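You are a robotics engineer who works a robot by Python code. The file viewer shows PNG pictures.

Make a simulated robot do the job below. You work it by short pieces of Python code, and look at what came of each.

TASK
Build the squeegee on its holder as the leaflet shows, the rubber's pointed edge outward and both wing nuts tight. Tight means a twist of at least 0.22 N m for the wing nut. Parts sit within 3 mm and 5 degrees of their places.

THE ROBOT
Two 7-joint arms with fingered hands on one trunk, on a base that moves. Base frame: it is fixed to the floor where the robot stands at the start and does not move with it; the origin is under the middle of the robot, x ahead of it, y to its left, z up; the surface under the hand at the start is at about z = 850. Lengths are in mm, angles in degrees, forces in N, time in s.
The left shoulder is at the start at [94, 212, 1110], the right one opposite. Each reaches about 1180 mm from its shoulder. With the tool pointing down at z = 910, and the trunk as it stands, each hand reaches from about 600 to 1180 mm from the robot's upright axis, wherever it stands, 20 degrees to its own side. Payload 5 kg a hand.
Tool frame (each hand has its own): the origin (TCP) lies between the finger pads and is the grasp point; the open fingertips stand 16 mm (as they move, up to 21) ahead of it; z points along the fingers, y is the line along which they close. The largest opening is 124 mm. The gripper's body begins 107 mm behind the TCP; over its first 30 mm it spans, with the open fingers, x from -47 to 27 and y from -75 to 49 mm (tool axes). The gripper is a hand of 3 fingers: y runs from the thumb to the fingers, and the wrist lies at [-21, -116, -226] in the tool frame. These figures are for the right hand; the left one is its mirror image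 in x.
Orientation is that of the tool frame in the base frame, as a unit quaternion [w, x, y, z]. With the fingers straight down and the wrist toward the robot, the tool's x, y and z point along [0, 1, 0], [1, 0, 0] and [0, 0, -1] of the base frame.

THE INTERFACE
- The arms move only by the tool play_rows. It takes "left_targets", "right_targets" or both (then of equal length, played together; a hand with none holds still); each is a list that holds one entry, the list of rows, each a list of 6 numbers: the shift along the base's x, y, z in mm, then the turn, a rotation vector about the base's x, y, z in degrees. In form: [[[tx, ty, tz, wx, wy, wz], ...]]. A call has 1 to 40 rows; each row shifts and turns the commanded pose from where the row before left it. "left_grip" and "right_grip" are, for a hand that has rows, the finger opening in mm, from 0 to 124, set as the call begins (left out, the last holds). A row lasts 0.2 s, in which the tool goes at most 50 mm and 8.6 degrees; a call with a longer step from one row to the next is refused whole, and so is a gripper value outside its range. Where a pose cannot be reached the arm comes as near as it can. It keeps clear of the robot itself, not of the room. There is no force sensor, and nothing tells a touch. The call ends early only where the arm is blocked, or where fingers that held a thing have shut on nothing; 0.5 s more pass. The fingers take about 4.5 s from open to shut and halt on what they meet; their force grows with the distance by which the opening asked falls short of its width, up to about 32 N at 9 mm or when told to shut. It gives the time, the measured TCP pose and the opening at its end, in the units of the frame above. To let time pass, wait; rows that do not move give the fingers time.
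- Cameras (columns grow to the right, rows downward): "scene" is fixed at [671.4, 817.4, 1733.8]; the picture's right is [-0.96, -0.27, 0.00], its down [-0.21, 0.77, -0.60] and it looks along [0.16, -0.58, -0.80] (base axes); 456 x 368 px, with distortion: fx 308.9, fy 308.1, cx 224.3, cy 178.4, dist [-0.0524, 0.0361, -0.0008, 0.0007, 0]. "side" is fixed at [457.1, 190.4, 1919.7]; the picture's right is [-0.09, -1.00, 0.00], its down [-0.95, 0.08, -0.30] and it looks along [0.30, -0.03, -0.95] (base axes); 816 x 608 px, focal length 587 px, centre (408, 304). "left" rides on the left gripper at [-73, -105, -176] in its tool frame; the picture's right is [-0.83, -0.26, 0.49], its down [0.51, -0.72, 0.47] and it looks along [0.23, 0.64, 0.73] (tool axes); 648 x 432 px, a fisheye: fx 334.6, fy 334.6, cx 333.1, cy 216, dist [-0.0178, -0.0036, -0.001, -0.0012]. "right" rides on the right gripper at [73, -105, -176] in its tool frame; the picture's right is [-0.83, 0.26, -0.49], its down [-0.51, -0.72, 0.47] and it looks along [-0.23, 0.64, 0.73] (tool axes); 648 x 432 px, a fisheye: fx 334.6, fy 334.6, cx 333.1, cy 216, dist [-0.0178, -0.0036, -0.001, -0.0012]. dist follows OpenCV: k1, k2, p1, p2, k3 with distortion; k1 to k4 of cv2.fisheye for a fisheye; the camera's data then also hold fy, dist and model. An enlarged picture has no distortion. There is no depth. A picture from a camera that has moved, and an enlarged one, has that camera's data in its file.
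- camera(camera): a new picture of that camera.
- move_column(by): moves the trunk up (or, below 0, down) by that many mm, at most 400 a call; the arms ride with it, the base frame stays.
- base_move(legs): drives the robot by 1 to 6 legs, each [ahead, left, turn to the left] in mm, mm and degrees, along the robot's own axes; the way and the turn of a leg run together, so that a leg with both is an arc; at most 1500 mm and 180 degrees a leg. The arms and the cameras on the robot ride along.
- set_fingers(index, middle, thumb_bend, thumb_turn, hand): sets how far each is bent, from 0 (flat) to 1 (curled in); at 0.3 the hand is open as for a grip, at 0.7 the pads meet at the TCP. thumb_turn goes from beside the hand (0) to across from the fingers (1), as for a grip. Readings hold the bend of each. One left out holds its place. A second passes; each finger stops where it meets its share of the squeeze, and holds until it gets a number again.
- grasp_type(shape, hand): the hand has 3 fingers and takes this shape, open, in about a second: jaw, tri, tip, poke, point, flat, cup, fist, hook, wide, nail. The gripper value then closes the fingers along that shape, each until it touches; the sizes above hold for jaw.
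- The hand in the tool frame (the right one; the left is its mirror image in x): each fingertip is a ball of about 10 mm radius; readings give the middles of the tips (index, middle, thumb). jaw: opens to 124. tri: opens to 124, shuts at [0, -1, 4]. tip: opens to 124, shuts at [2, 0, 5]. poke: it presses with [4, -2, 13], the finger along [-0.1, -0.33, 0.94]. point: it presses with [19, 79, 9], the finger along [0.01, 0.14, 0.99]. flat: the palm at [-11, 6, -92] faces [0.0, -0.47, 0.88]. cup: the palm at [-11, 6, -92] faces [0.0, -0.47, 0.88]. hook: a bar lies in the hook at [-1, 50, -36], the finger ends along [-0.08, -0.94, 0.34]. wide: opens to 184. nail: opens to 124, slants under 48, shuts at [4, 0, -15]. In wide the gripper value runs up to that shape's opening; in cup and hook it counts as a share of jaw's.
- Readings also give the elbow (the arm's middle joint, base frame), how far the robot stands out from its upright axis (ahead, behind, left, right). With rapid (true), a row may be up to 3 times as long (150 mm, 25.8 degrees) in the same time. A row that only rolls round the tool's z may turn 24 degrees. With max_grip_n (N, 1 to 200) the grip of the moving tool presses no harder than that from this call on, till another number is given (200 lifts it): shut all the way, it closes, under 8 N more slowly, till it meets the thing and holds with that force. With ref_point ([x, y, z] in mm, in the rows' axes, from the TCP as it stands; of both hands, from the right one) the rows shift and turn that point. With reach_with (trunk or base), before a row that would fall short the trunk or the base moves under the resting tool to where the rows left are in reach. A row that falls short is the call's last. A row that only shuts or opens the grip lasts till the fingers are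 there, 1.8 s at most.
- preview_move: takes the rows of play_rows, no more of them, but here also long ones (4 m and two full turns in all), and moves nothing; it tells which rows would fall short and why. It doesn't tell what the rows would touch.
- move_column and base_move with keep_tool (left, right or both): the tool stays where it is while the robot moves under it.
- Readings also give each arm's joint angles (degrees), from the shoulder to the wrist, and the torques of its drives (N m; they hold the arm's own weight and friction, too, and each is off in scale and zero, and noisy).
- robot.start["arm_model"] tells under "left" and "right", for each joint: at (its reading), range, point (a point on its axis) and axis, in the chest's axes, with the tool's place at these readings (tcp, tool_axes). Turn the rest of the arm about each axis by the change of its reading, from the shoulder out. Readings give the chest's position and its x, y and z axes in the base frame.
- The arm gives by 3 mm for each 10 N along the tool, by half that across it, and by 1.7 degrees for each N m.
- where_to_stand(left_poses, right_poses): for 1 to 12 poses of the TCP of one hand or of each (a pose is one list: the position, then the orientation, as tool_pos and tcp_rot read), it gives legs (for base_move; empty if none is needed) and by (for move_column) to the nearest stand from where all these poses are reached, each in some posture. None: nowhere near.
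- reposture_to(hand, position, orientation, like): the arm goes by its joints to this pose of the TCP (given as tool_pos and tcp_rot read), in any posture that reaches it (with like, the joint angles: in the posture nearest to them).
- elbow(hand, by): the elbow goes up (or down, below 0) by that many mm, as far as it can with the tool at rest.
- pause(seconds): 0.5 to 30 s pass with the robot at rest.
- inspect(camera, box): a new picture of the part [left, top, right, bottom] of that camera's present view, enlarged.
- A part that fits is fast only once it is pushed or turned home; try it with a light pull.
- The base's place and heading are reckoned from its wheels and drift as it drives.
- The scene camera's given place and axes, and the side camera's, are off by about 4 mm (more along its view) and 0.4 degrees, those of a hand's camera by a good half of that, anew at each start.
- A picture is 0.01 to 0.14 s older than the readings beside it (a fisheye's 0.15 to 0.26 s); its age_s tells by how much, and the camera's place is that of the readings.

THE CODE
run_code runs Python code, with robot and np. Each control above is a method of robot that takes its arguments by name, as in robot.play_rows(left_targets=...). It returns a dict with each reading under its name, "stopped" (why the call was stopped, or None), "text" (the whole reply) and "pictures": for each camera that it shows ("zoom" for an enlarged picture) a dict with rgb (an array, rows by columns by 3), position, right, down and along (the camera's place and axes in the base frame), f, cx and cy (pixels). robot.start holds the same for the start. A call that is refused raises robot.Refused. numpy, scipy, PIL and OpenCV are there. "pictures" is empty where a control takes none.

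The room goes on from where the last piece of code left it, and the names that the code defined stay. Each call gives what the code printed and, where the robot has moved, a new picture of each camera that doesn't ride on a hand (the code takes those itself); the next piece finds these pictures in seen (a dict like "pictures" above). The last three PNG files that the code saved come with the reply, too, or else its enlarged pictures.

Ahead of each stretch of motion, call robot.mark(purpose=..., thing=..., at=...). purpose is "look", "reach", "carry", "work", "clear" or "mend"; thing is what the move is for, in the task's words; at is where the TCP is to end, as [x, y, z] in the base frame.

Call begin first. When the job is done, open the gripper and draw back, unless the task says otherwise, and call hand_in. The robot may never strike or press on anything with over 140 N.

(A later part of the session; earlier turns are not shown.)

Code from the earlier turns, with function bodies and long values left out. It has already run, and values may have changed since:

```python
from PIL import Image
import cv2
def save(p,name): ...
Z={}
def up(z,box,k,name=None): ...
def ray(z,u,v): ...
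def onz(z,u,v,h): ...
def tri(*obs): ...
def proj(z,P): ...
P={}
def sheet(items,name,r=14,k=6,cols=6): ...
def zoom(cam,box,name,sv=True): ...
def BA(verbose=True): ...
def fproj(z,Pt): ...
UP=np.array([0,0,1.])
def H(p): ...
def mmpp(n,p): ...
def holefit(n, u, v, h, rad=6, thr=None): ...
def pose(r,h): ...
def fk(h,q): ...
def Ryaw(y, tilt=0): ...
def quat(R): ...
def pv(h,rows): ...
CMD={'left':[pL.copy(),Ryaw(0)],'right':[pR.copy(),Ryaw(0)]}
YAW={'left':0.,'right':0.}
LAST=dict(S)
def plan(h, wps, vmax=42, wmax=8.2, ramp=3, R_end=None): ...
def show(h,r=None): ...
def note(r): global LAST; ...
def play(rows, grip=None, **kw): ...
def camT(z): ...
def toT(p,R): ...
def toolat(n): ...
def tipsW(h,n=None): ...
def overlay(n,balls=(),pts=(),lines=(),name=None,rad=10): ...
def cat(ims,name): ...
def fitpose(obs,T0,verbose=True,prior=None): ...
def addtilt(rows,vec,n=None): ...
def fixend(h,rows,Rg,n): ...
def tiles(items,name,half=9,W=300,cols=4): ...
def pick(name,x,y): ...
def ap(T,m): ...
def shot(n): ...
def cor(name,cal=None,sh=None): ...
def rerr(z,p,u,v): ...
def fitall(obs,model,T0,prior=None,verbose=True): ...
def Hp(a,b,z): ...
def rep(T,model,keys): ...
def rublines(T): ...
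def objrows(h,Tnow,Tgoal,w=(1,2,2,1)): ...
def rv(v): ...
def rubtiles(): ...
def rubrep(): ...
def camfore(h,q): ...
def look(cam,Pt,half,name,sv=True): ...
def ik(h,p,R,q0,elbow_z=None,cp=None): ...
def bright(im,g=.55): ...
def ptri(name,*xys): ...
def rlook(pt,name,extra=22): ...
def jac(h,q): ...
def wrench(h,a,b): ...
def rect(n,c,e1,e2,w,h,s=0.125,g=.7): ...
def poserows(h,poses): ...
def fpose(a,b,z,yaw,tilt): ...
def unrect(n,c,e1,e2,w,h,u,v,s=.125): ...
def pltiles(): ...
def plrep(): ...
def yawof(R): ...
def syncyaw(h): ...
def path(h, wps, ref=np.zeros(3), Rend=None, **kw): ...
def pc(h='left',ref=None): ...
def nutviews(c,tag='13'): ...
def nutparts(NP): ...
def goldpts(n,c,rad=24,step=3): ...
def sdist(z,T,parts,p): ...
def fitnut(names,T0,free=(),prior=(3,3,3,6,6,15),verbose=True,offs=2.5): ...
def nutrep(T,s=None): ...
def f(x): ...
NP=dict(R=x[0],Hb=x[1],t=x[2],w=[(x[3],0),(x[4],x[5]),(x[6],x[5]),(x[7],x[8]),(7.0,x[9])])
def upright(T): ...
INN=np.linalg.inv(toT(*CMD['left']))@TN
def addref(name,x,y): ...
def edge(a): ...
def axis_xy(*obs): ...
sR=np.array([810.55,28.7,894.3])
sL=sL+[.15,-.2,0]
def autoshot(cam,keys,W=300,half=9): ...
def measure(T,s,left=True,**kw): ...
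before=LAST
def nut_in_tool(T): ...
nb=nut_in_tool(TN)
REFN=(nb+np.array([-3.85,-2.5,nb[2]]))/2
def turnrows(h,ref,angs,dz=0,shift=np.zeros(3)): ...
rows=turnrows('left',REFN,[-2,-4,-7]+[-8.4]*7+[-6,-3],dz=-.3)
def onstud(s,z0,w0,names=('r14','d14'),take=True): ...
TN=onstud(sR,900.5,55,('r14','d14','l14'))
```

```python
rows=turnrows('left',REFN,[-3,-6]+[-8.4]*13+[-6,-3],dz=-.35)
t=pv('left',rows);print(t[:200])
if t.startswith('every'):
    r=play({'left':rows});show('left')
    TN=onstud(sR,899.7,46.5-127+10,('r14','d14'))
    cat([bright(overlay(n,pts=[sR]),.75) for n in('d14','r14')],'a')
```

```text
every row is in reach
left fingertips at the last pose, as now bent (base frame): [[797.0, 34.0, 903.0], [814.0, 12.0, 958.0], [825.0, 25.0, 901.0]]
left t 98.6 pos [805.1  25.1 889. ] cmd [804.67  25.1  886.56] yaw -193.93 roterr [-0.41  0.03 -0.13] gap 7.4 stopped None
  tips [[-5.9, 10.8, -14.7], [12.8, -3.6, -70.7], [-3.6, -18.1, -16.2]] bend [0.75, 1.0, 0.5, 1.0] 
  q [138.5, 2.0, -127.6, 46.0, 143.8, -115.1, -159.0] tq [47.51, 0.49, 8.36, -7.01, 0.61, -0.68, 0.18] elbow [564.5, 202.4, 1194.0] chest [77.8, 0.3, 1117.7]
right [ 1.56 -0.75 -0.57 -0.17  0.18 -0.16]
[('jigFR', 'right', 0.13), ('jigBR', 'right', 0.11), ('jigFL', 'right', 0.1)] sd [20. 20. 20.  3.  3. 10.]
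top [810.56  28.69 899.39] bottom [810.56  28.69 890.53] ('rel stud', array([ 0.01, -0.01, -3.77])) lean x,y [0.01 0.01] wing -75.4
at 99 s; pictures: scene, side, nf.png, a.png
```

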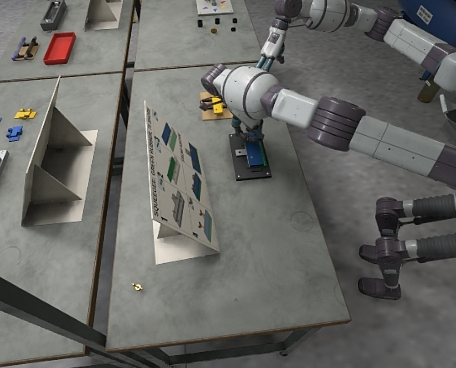

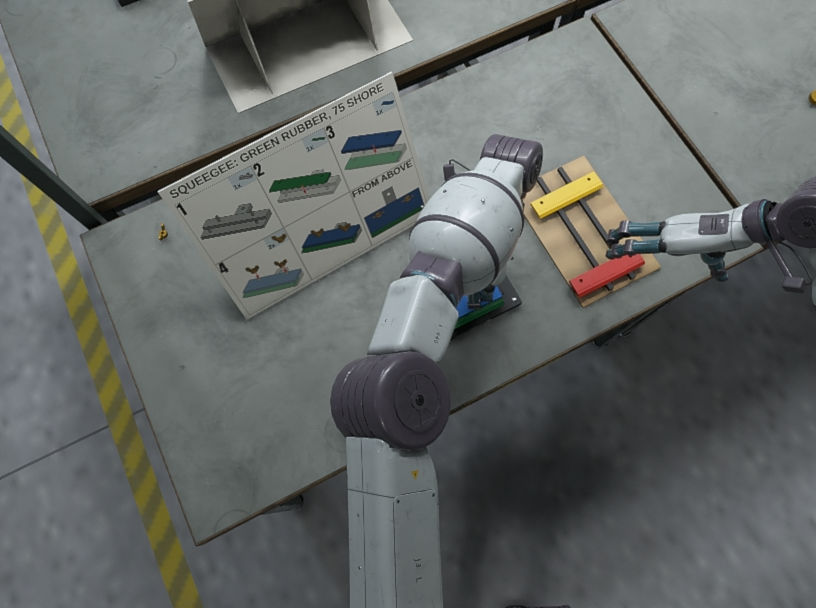

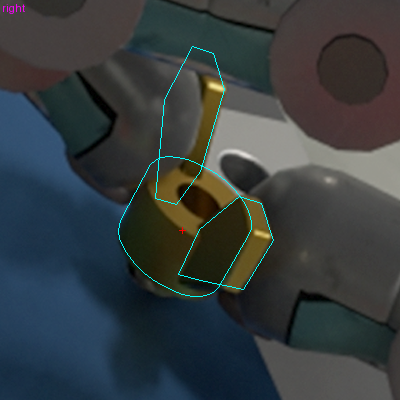

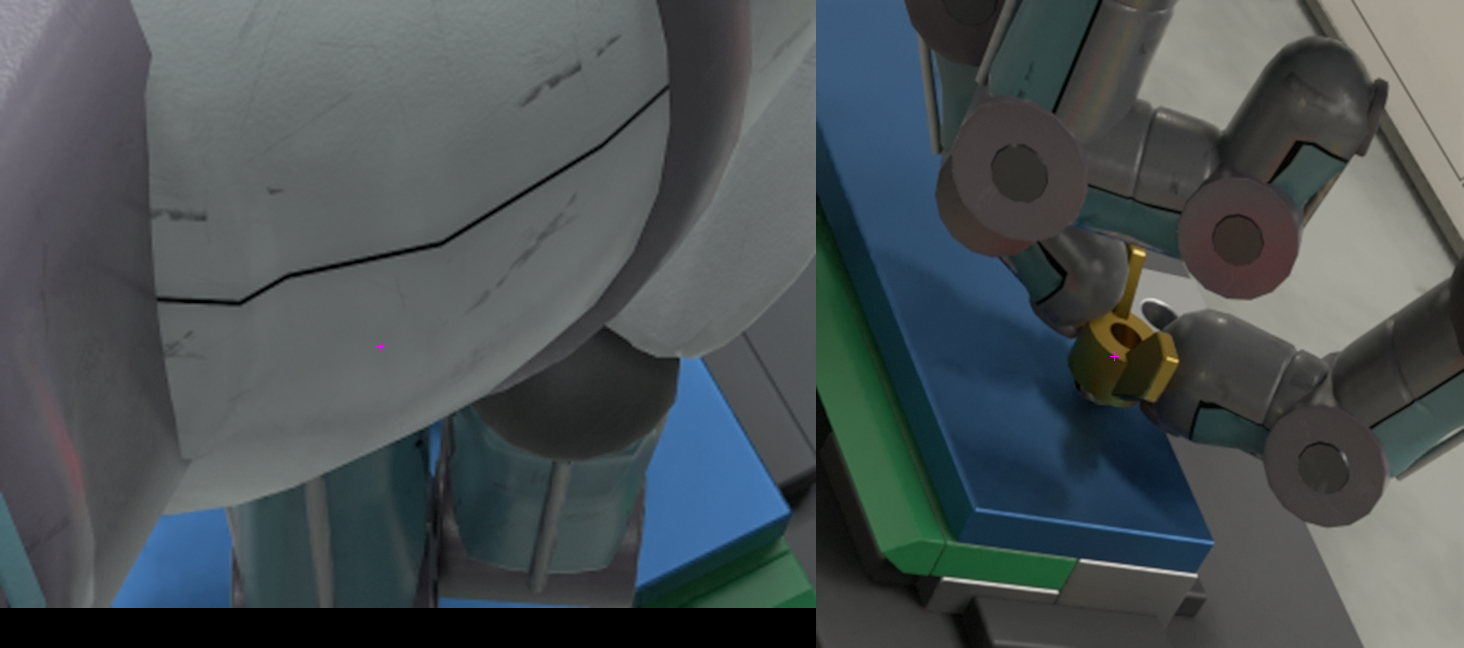

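```python
robot.mark(purpose='clear',thing='wing nut',at=[float(sR[0]-18),float(sR[1]),936.])
r=play({'left':[[0]*6]},grip={'left':30},max_grip_n=30);show('left')
TN=onstud(sR,899.4,-75,('r14','s14'));Image.open('nf.png').save('b.png')
if abs(TN[2,3]-899.4)<1:
    p0=CMD['left'][0]
    rows=path('left',[(p0+UP*22,-192),(np.array([sR[0]-18,sR[1],936.]),-130)],Rend=Ryaw(-130),vmax=14,wmax=8.2)
    r=play({'left':rows})
    r=note(robot.grasp_type(shape='poke',hand='left'));show('left')
    TN=onstud(sR,899.4,-75,('r14','d14','s14'))
    tp=tipsW('left');print(tp)
    look('right',tp[0]-UP*10,50,'t1',0);look('side',tp[0]-UP*10,60,'t2',0);look('left',tp[0]-UP*10,50,'t3',0)
    cat([bright(overlay(n,tp[:1]),.75) for n in('t1','t2','t3')],'a')
```

```text
left t 100.3 pos [805.   25.7 887.6] cmd [804.67  25.1  886.56] yaw -193.93 roterr [-0.18 -0.08 -0.14] gap 31.1 stopped None
  tips [[-4.7, 25.1, -14.9], [12.5, -3.8, -56.6], [-2.0, -26.8, -17.4]] bend [0.71, 0.93, 0.5, 1.0] 
  q [138.5, 2.0, -127.6, 46.2, 143.6, -114.9, -158.8] tq [50.55, 0.92, 9.81, -8.08, 0.29, -1.12, 0.29] elbow [564.5, 202.4, 1194.0] chest [78.1, 0.4, 1117.6]
right [ 1.14  0.01 -0.19 -0.19  0.14 -0.15]
[('jigFR', 'right', 0.1), ('jigBR', 'right', 0.08), ('jigFL', 'right', 0.08)] sd [20. 20. 20.  3.  3. 10.]
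top [810.64  28.58 899.4 ] bottom [810.64  28.58 890.53] ('rel stud', array([ 0.09, -0.12, -3.77])) lean x,y [-0.  0.] wing -75.3
left t 104.8 pos [793.3  29.2 936.9] cmd [792.55  28.7  936.  ] yaw -130.13 roterr [-0.11  0.04 -0.24] gap 0.0 stopped None
  tips [[-3.0, 9.2, 6.4], [13.0, -3.6, -49.9], [-16.3, -0.2, -44.7]] bend [0.66, 0.9, 1.0, 0.91] 
  q [137.3, 24.2, -104.8, 68.9, 141.1, -84.5, -91.0] tq [47.8, -2.05, 16.96, -2.75, 1.03, 0.02, 0.38] elbow [535.8, 376.0, 1193.1] chest [78.1, 0.5, 1117.9]
right [ 1.1   0.05 -0.37 -0.18  0.15 -0.14]
[('jigFR', 'right', 0.1), ('jigBR', 'right', 0.09), ('jigFL', 'right', 0.08)] sd [20. 20. 20.  3.  3. 10.]
top [810.45  28.63 899.39] bottom [810.45  28.63 890.53] ('rel stud', array([-0.1 , -0.07, -3.77])) lean x,y [-0.01  0.01] wing -77.9
[array([785.06,  24.1 , 930.52]), array([805.58,  23.64, 986.8 ]), array([781.02,  39.97, 981.59])]
at 105 s; pictures: scene, side, b.png, nf.png
```

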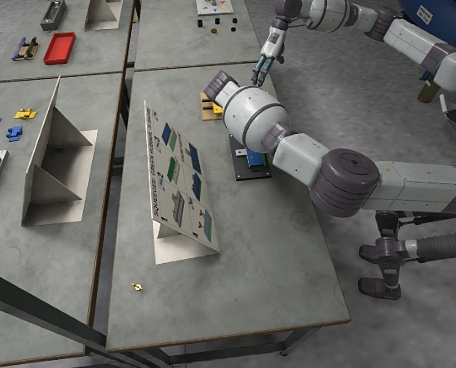

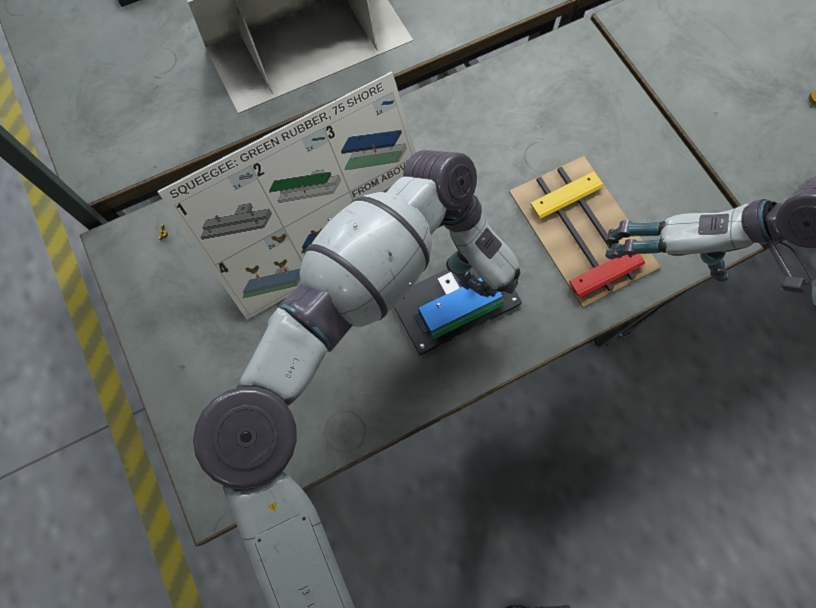

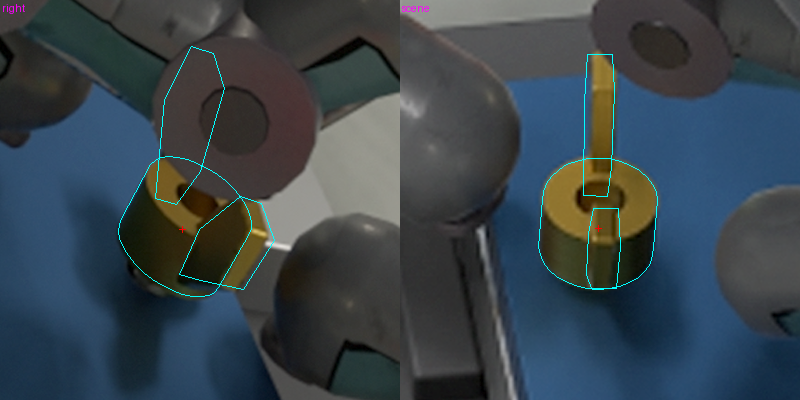

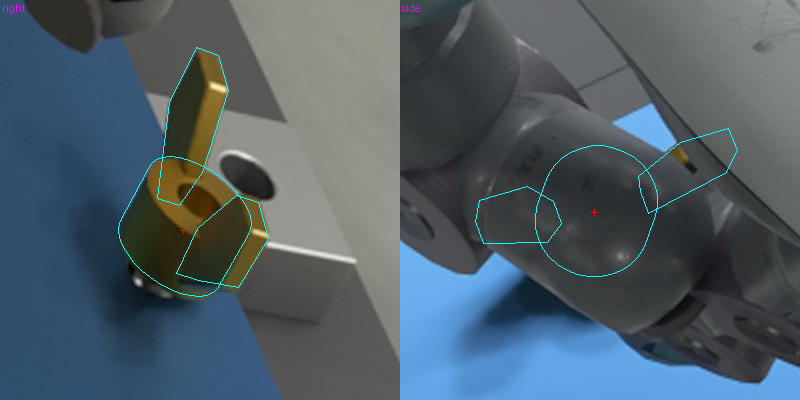

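View /workdir/runs/start0/a.png

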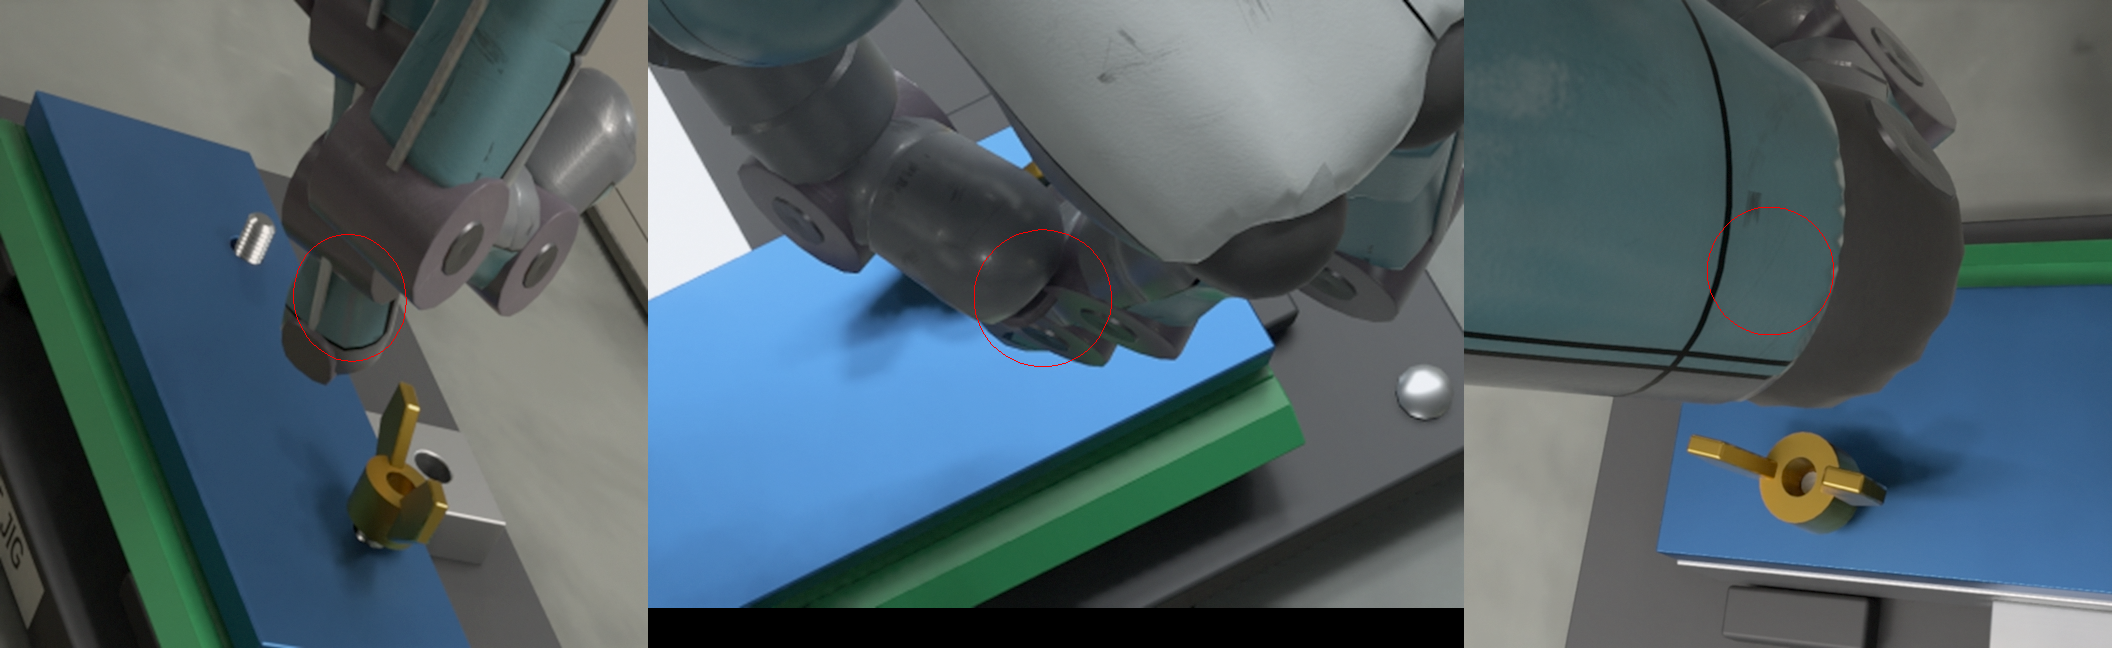

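```python
t=robot.preview_move(left_targets=[[[0,0,0,0,0,0]]]);print(t['text'])
b,e=tri((cor('t1'),341,320),(cor('t2'),1044-648,290));print(b,e)
tc=np.array(t['left fingertips at the last pose, as now bent (base frame)'][0])
IB=CMD['left'][1].T@(b*.6+tc*.4-CMD['left'][0]);print(IB)
def circ(s,a,rho,z): return np.array([s[0]+rho*np.cos(np.radians(a)),s[1]+rho*np.sin(np.radians(a)),z])
robot.mark(purpose='reach',thing='wing nut',at=[float(x) for x in circ(sR,185,20,904)-CMD['left'][1]@IB])
r=play({'left':path('left',[(circ(sR,185,20.5,904),YAW['left'])],IB,vmax=8,ramp=2)});show('left')
autoshot('right',['jigFR','jigBR','jigFL']);c=pc(ref=IB)
look('right',c,35,'t1',0);look('side',c,45,'t2',0);look('left',c,40,'t3',0)
cat([bright(overlay(n,[c],rad=9.3),.75) for n in('t1','t2','t3')],'a')
```

```text
every row is in reach
left fingertips at the last pose, as now bent (base frame): [[784.0, 24.0, 931.0], [806.0, 23.0, 987.0], [782.0, 38.0, 982.0]]
[786.26  23.29 926.9 ] [1.14, 1.14]
[-2.22  8.55  7.46]
left t 106.3 pos [799.3  31.9 914.2] cmd [797.33  32.02 911.46] yaw -130.13 roterr [-0.11  0.04 -0.11] gap 0.0 stopped None
  tips [[-5.2, 1.6, 3.2], [13.4, -4.1, -56.7], [-8.7, -4.5, -50.0]] bend [0.7, 0.93, 1.0, 1.0] 
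  q [136.8, 24.2, -106.1, 68.7, 141.2, -83.5, -92.4] tq [47.07, -1.06, 16.16, -3.01, 1.02, 0.08, 0.37] elbow [539.5, 372.4, 1184.5] chest [79.5, 0.1, 1114.0]
right [ 0.46  0.21  0.19 -0.2   0.1  -0.13]
[('jigFR', 'right', 0.09), ('jigBR', 'right', 0.07), ('jigFL', 'right', 0.07)] sd [20. 20. 20.  3.  3. 10.]
at 106 s; pictures: scene, side
```

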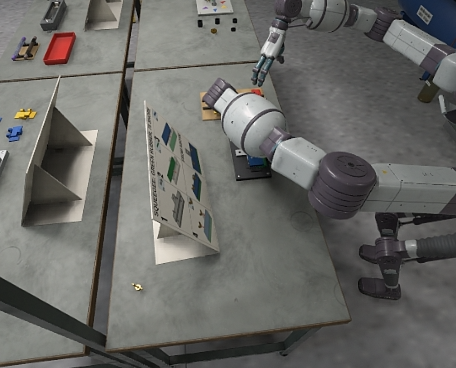

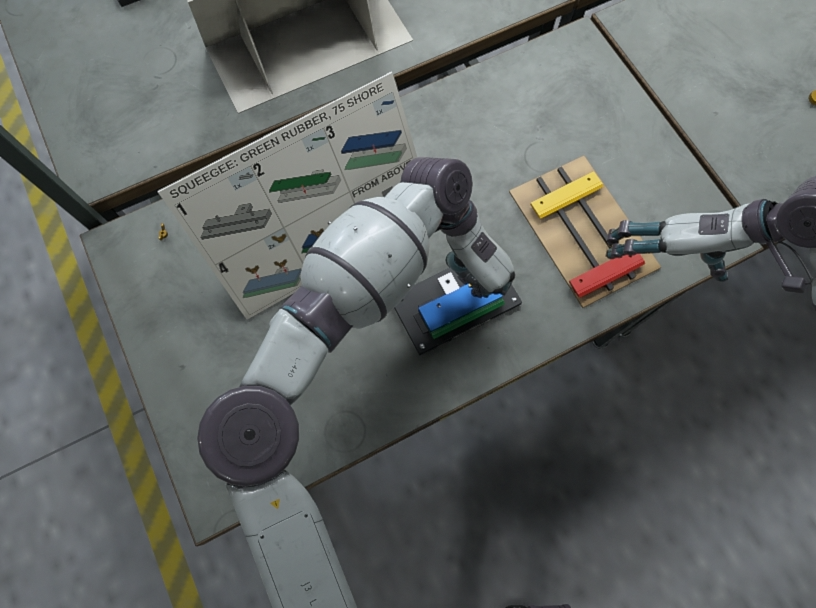

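```python
IB=np.array([-5.2,1.6,3.2]);c=pc(ref=IB);print(c,c-sR)
look('right',c,35,'t1',0);look('side',c,45,'t2',0);look('left',c,40,'t3',0)
cat([bright(overlay(n,[c],rad=9.3),.75) for n in('t1','t2','t3')],'p1')
```

```text
[792.33  34.15 908.26] [-18.22   5.45  13.96]
at 106 s; pictures: none, as the robot has not moved
```

View /workdir/runs/start0/p1.png

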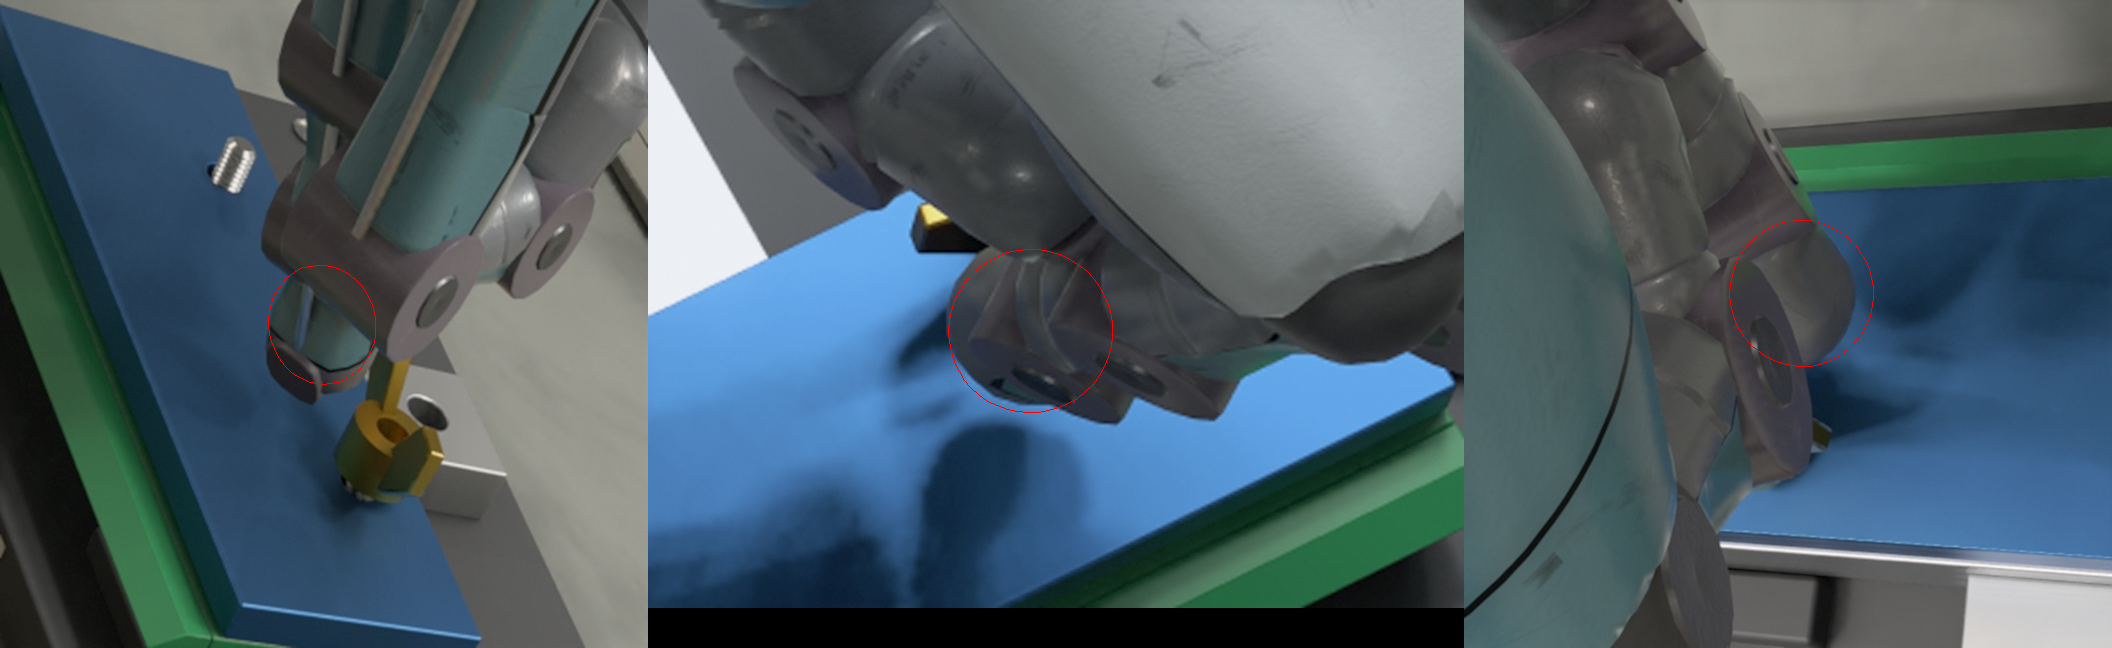

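```python
def cat(ims,name):
    W=sum(i.width for i in ims);Hh=max(i.height for i in ims);im=Image.new('RGB',(W,Hh));x=0
    for i in ims: im.paste(i,(x,0));x+=i.width
    if W>1700: im=im.resize((1700,int(Hh*1700/W)),Image.LANCZOS)
    im.save(name+'.png')
b,e=tri((cor('t1'),320,336),(cor('t2'),1027-648,323));print(b,e,b-c)
IB=CMD['left'][1].T@(c+(b-c)*.8-CMD['left'][0]);print(IB)
def spinrows(s,total,z0,z1,rho=19,step=30,h='left'):
    c=pc(h,IB);d=c-s;a0=np.degrees(np.arctan2(d[1],d[0]));r0=np.hypot(*d[:2])
    n=int(np.ceil(total/step))+1;w=np.ones(n);w[0]=w[-1]=.5;a=np.cumsum(w)/w.sum()*total;pts=[c]
    for i,x in enumerate(a):
        k=min(1,(i+1)/2);pts.append(circ(s,a0-x,r0+(rho-r0)*k,c[2]+(z0+(z1-z0)*x/total-c[2])*k))
    print('finger angle',a0,'->',a0-total)
    return [[*x,0,0,0] for x in np.diff(pts,axis=0)]
robot.mark(purpose='work',thing='wing nut',at=[float(x) for x in CMD['left'][0]-UP*5])
r=play({'left':spinrows(sR,720,903.8,901.5)});show('left')
TN=onstud(sR,897.3,-55,('r14','d14'))
cat([bright(overlay(n,[pc(ref=IB)],rad=9.3),.75) for n in('r14','d14','l14')],'p1')
```

```text
[793.38  34.22 906.32] [0.52, 0.52] [ 1.05  0.07 -1.94]
[-4.59  1.02  4.75]
finger angle 162.43580783808113 -> -557.5641921619189
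left t 111.7 pos [795.5  31.2 906.8] cmd [796.6   32.25 906.25] yaw -130.13 roterr [-0.11  0.04 -0.11] gap 0.0 stopped None
  tips [[-4.4, 2.9, 3.9], [13.4, -4.1, -56.7], [-8.7, -4.5, -50.0]] bend [0.71, 0.93, 1.0, 1.0] 
  q [135.0, 24.3, -105.6, 68.7, 140.2, -82.9, -92.6] tq [47.98, -0.07, 16.09, -4.06, 0.65, -0.45, 0.3] elbow [540.2, 375.7, 1182.9] chest [77.5, 0.0, 1122.9]
right [ 1.16  0.22 -0.19 -0.19  0.13 -0.12]
[('jigFR', 'right', 0.09), ('jigBR', 'right', 0.08), ('jigFL', 'right', 0.07)] sd [20. 20. 20.  3.  3. 10.]
top [810.84  28.79 898.6 ] bottom [810.84  28.79 889.74] ('rel stud', array([ 0.29,  0.09, -4.56])) lean x,y [0.01 0.01] wing -52.3
at 112 s; pictures: scene, side, nf.png, p1.png
```

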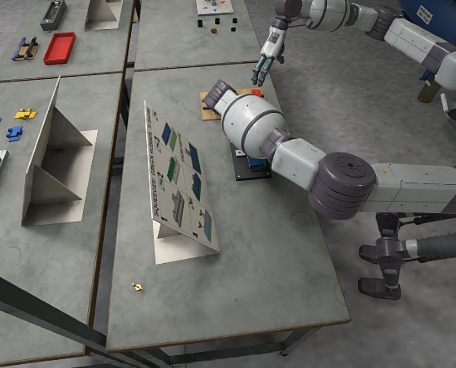

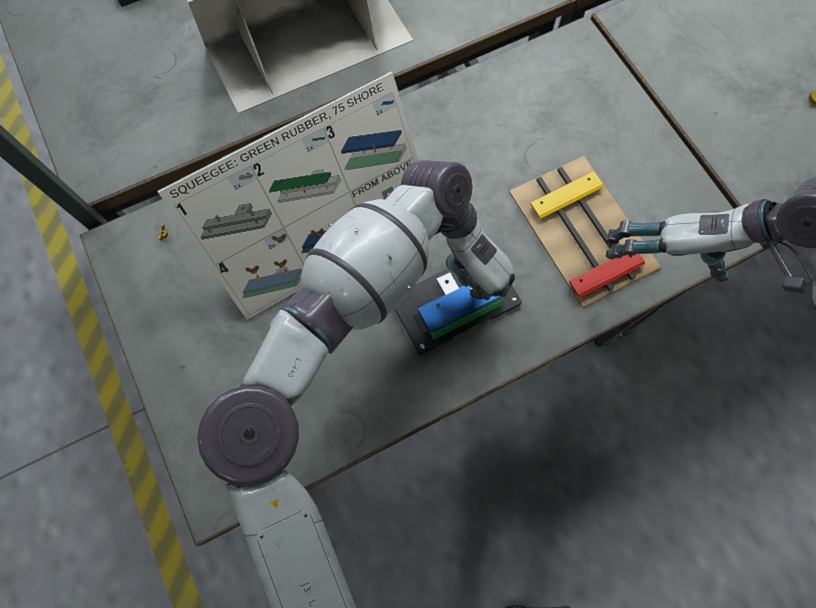

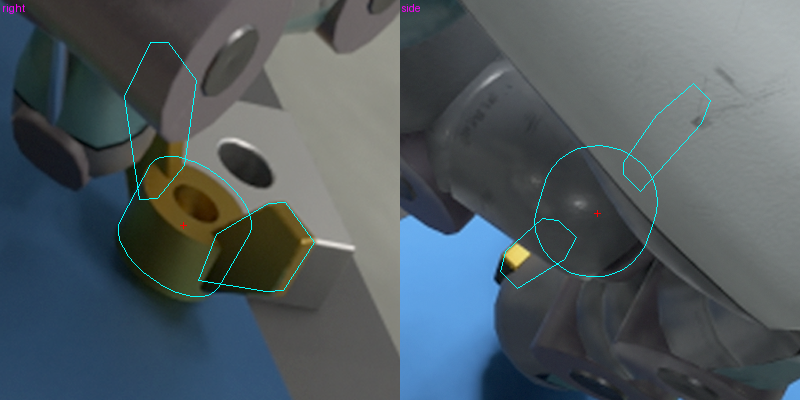

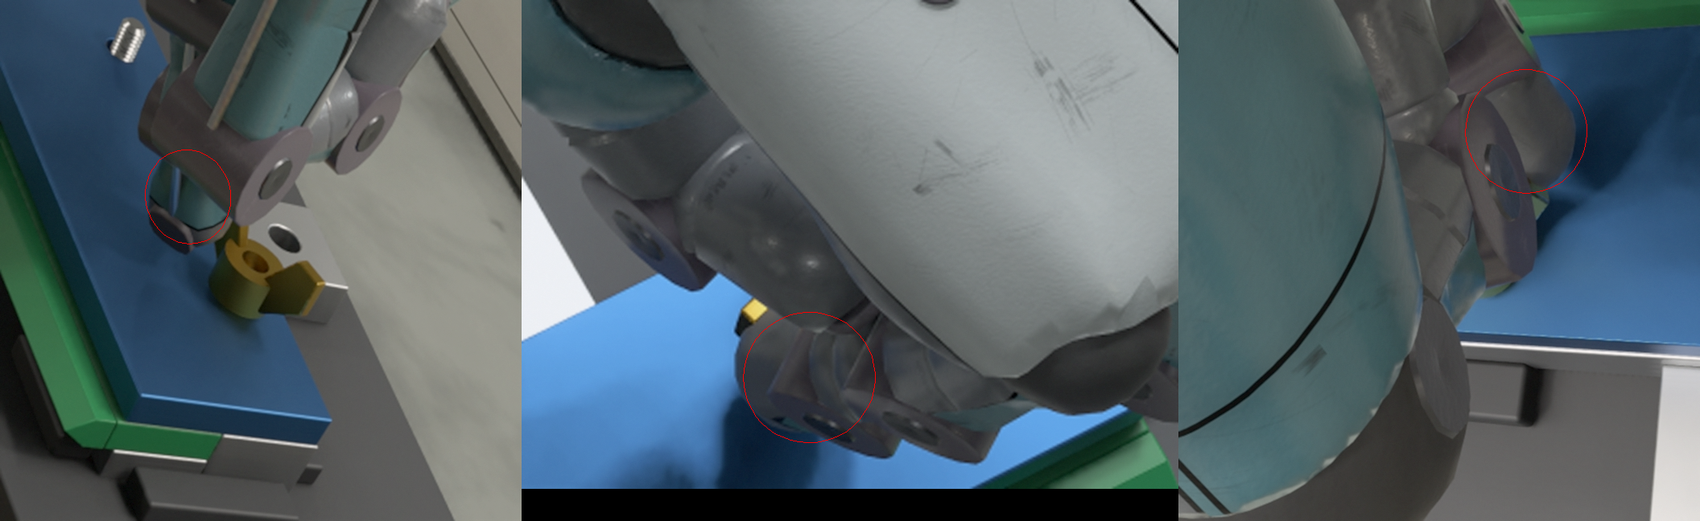

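```python
def goldpts(n,c,rad=24,step=3):
    a=cv2.GaussianBlur(np.asarray(Z[n]['rgb']).astype(np.float32),(0,0),0.9);y=(a[...,0]+a[...,1])/2
    m=((y-a[...,2]>0.17*y+2.5)&(a[...,0]>a[...,1]*0.68)).astype(np.uint8)
    m=cv2.morphologyEx(m,cv2.MORPH_OPEN,np.ones((3,3),np.uint8))
    cs,_=cv2.findContours(m,cv2.RETR_EXTERNAL,cv2.CHAIN_APPROX_NONE);cs=[k[:,0] for k in cs if len(k)>30]
    if not cs:return np.zeros((0,2))
    p=np.concatenate(cs)[::step].astype(float)
    return p[np.linalg.norm(p-proj(cor(n),c),axis=1)*mmpp(n,c)<rad*1.25]
TN=onstud(sR,897.3,-53,('r14','d14'),take=False)
def closeup(T,name,cam='right',half=22):
    look(cam,T[:3,3],half,'cu',0);t=np.linspace(0,2*np.pi,40)
    L=[[ap(T,(r_*np.cos(a),r_*np.sin(a),z)) for a in t] for r_,z in((3.25,0),(NP['R'],0),(NP['R'],-NP['Hb']))]
    cat([bright(overlay('cu',lines=L),.65),bright(overlay('cu'),.65)],name)
closeup(TN,'p1')
```

```text
top [810.92  28.85 898.07] bottom [810.92  28.84 889.2 ] ('rel stud', array([ 0.37,  0.14, -5.1 ])) lean x,y [-0.01  0.07] wing -52.1
at 112 s; pictures: nf.png, p1.png
```

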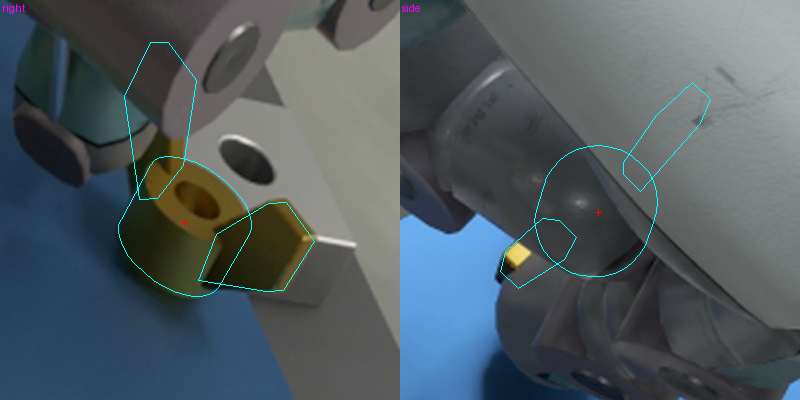

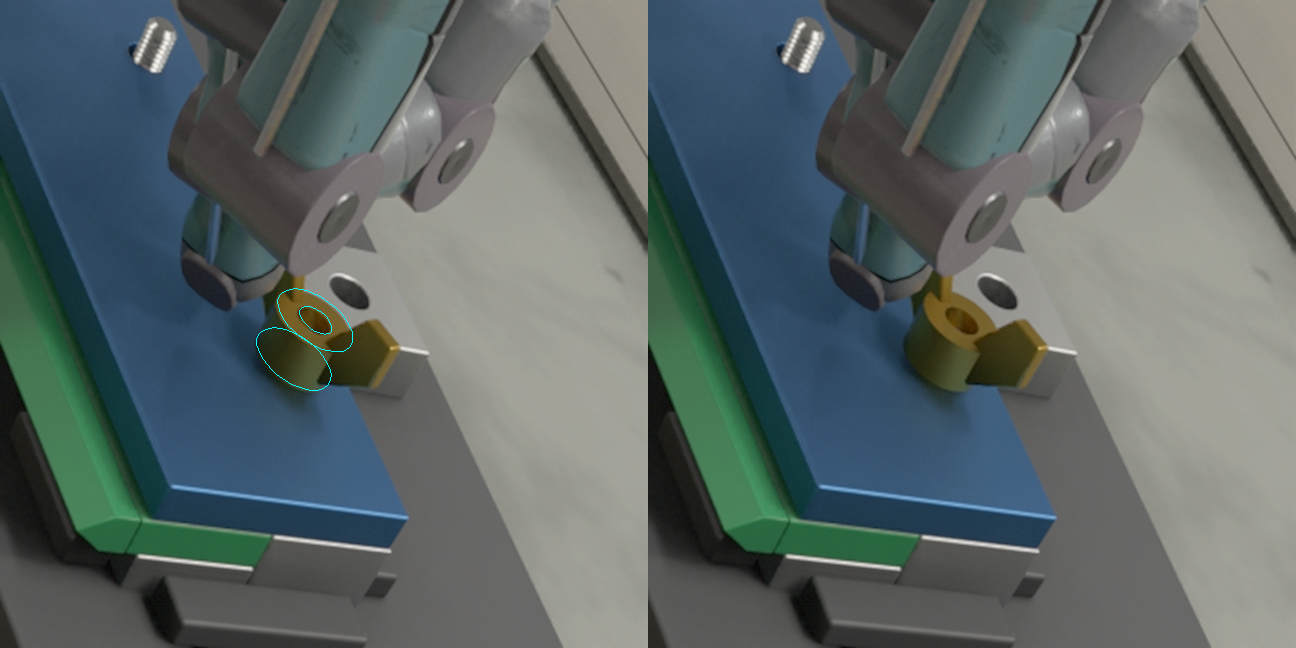

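```python
before=LAST
r=play({'left':spinrows(sR,450,901.8,900.7)});show('left')
TN=onstud(sR,896.5,-142,('r14','d14'))
closeup(TN,'p1');closeup(TN,'p2','side',28)
```

```text
finger angle 162.43580783808122 -> -287.56419216191875
left t 115.7 pos [820.6  43.5 906.1] cmd [820.45  44.63 905.45] yaw -130.13 roterr [-0.22  0.08 -0.11] gap 0.0 stopped None
  tips [[-5.7, -1.5, 3.1], [13.4, -4.1, -56.7], [-8.7, -4.5, -50.0]] bend [0.71, 0.93, 1.0, 1.0] 
  q [133.6, 22.6, -105.0, 62.5, 139.9, -86.1, -95.5] tq [49.48, -1.92, 15.72, -3.41, 1.09, 0.07, 0.28] elbow [544.8, 362.4, 1171.2] chest [78.5, -0.1, 1124.4]
right [ 1.19  0.12  0.23 -0.19  0.14 -0.14]
[('jigFR', 'right', 0.08), ('jigBR', 'right', 0.07), ('jigFL', 'right', 0.07)] sd [20. 20. 20.  3.  3. 10.]
top [810.66  28.64 897.4 ] bottom [810.66  28.64 888.53] ('rel stud', array([ 0.11, -0.06, -5.77])) lean x,y [0.01 0.01] wing -142.7
at 116 s; pictures: scene, side, nf.png, p1.png, p2.png
```

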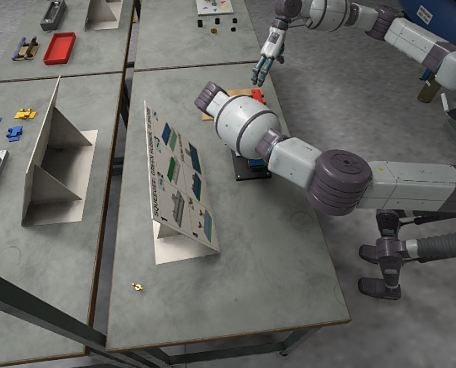

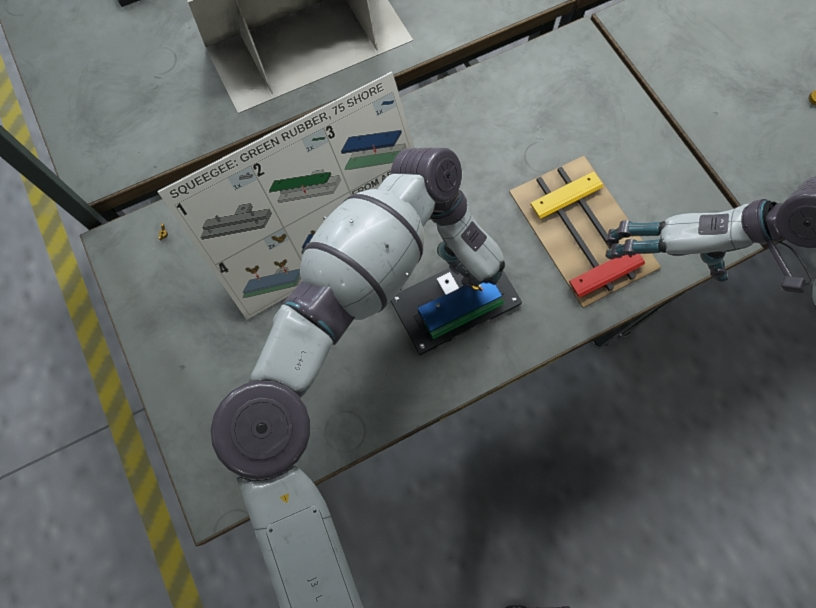

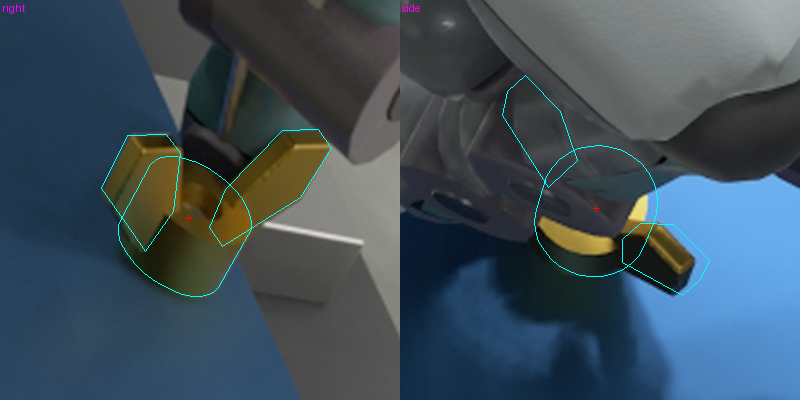

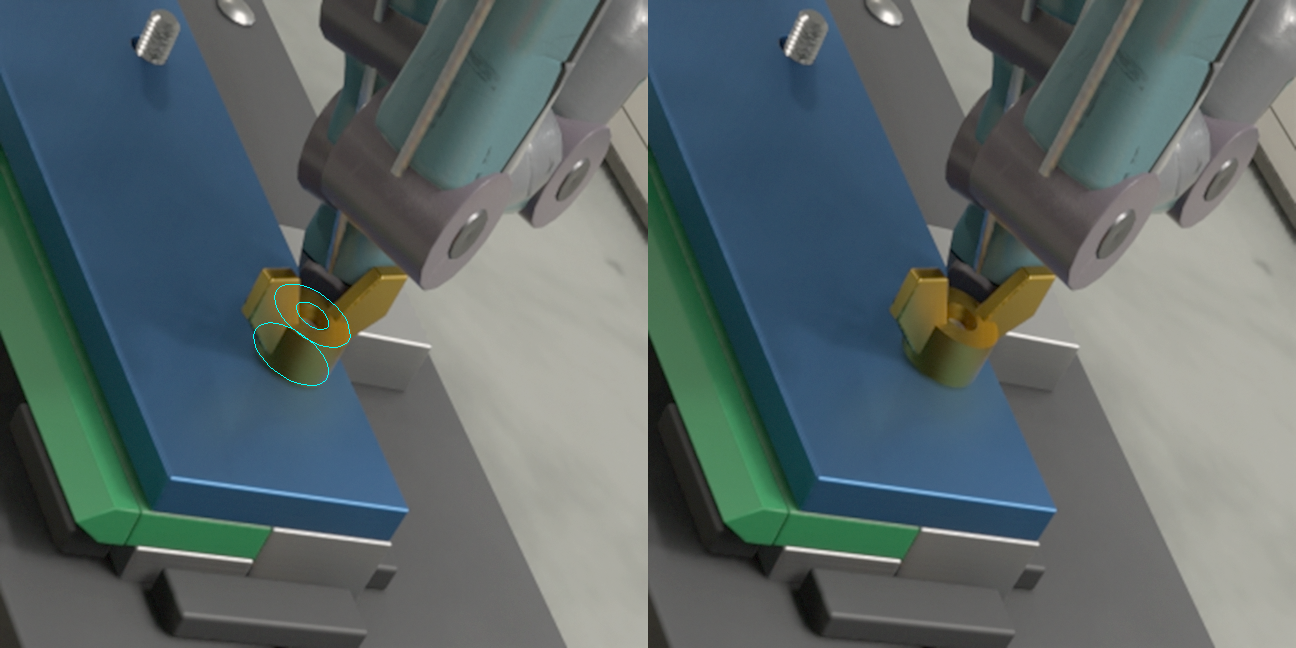

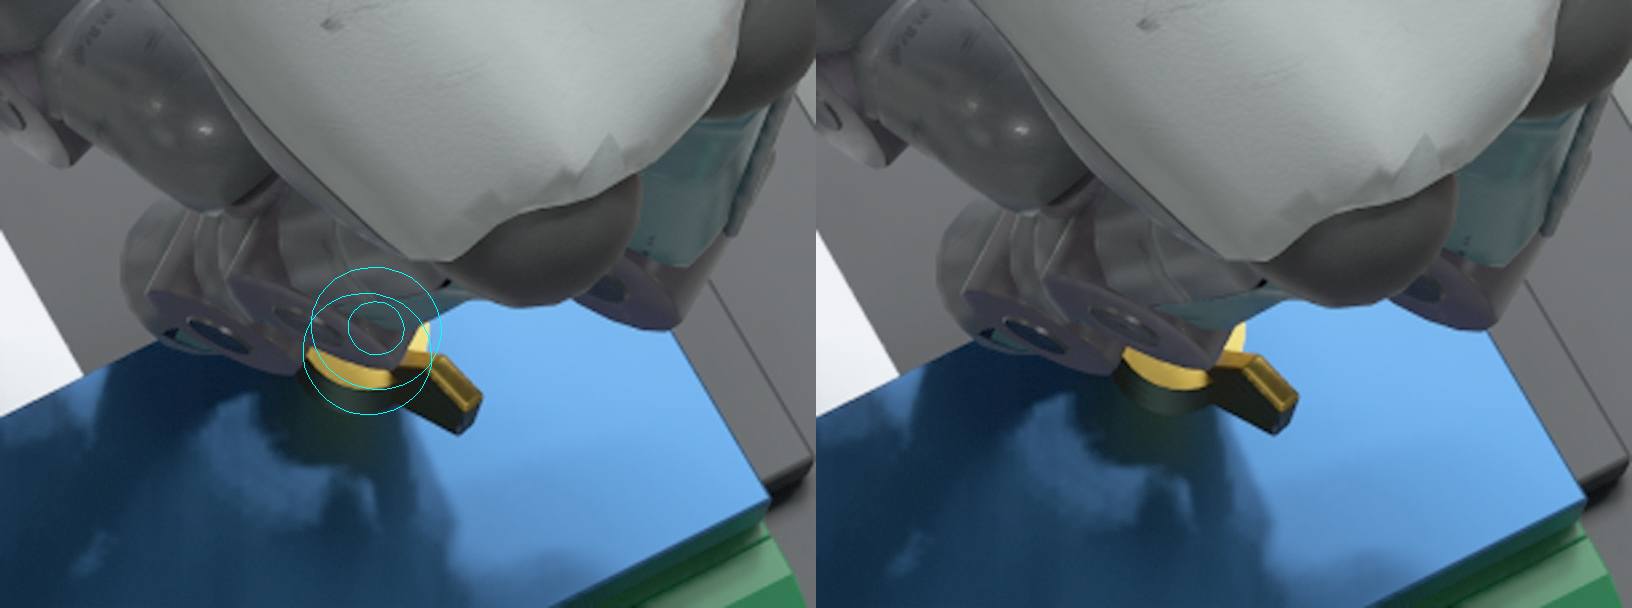

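```python
def onstud(s,z0,w0,names=('r14','d14'),take=True,xy=1.0):
    if take:
        autoshot('right',['jigFR','jigBR','jigFL']);c=np.r_[s[:2],z0]
        look('right',c,38,'r14',0);look('side',c,40,'d14',0);look('scene',c,40,'s14',0);look('left',c,38,'l14',0)
    T=fitnut(list(names),toT(np.r_[s[:2],z0],rv(UP*w0)),free=['l14'],prior=(xy,xy,3,.1,.1,20),verbose=False);nutrep(T,s);return T
TN=onstud(sR+[0,1,0],896.7,-144,take=False)
tiles([('sL','side',sL),('sL','right',sL),('backR','right',P['backR']),('qba','right',P['qba']),('qfa','right',P['qfa']),('qfa','side',P['qfa']),('nut','right',TN[:3,3]),('tabhole','side',P['tabhole'])],'m1')
```

```text
top [811.12  30.09 896.49] bottom [811.12  30.08 887.62] ('rel stud', array([ 0.57,  0.38, -6.68])) lean x,y [-0.    0.01] wing -142.9
at 116 s; pictures: nf.png, m1.png
```

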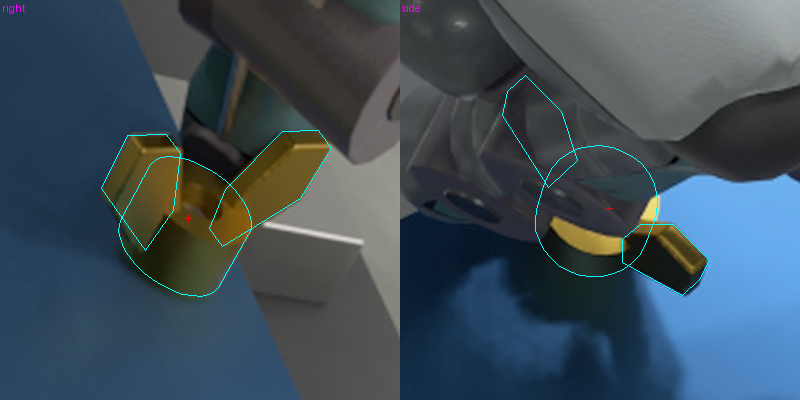

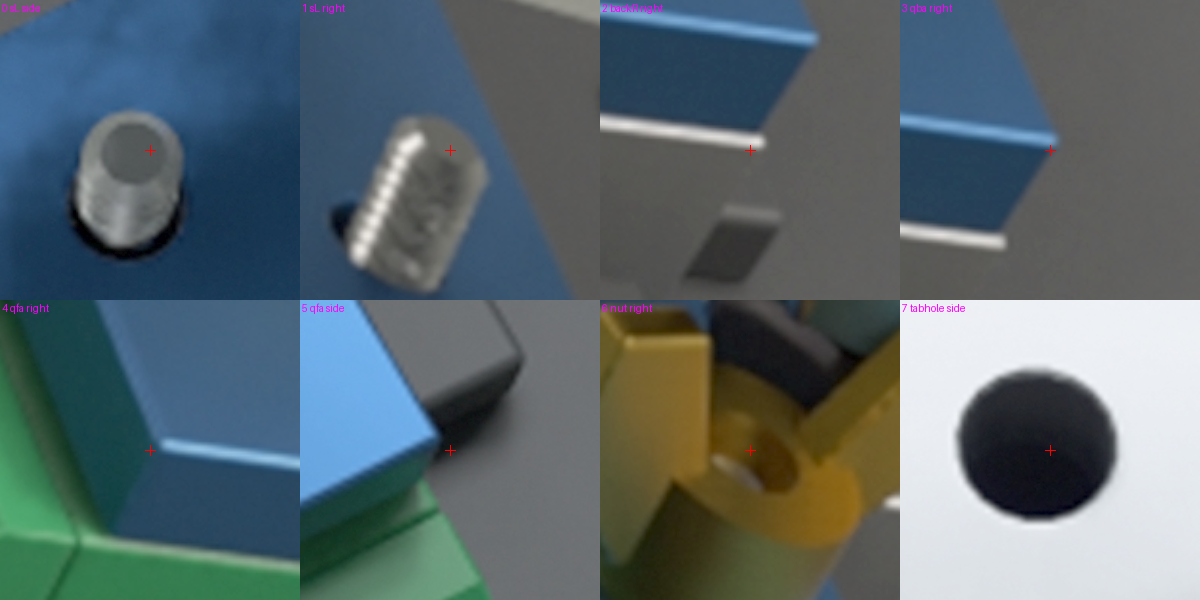

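```python
print('plate corner',H(ptri('m1',(163,444),(439,441))[0]),'stud',ptri('m1',(133,154),(448,140)))
ims=[]
for cam in('side','scene'):
    look(cam,P['n2']-UP*4,16,'cu'+cam,0);t=np.linspace(0,2*np.pi,60)
    ims.append(bright(overlay('cu'+cam,lines=[[P['n2']+[7.7*np.cos(a),7.7*np.sin(a),z] for a in t] for z in(0,-9.6)]),.7))
cat(ims,'p1')
a,b_=TN[:3,3],None
look('right',a,30,'cu',0);d=a-cor('cu')['position'];e=np.array([d[1],-d[0],0]);e/=np.linalg.norm(e);print('slope',d[2]/np.hypot(*d[:2]))
rect('cu',np.r_[a[:2],896.],e,UP,20,20,s=.05).save('p2.png')
print(pv('left',[[0,0,30,0,0,0]]+[[0,0,0,0,0,20]]*14)[:300])
```

```text
plate corner [-73.8  -36.8  886.54] stud (array([780.82, 103.98, 894.21]), [0.04, 0.04])
slope -0.5989313346944702
left hand would fall short: row 15 (row 15: joint 3, 7 at its end (1 is at the shoulder); short by 2.0 mm and 9.0 degrees; another posture of the arm reaches the last pose; with reach_with the robot looks for a place from which the rows are in reach)
left fingertips at the last pose, as now bent (ba
at 116 s; pictures: scene, side, p1.png, p2.png
```

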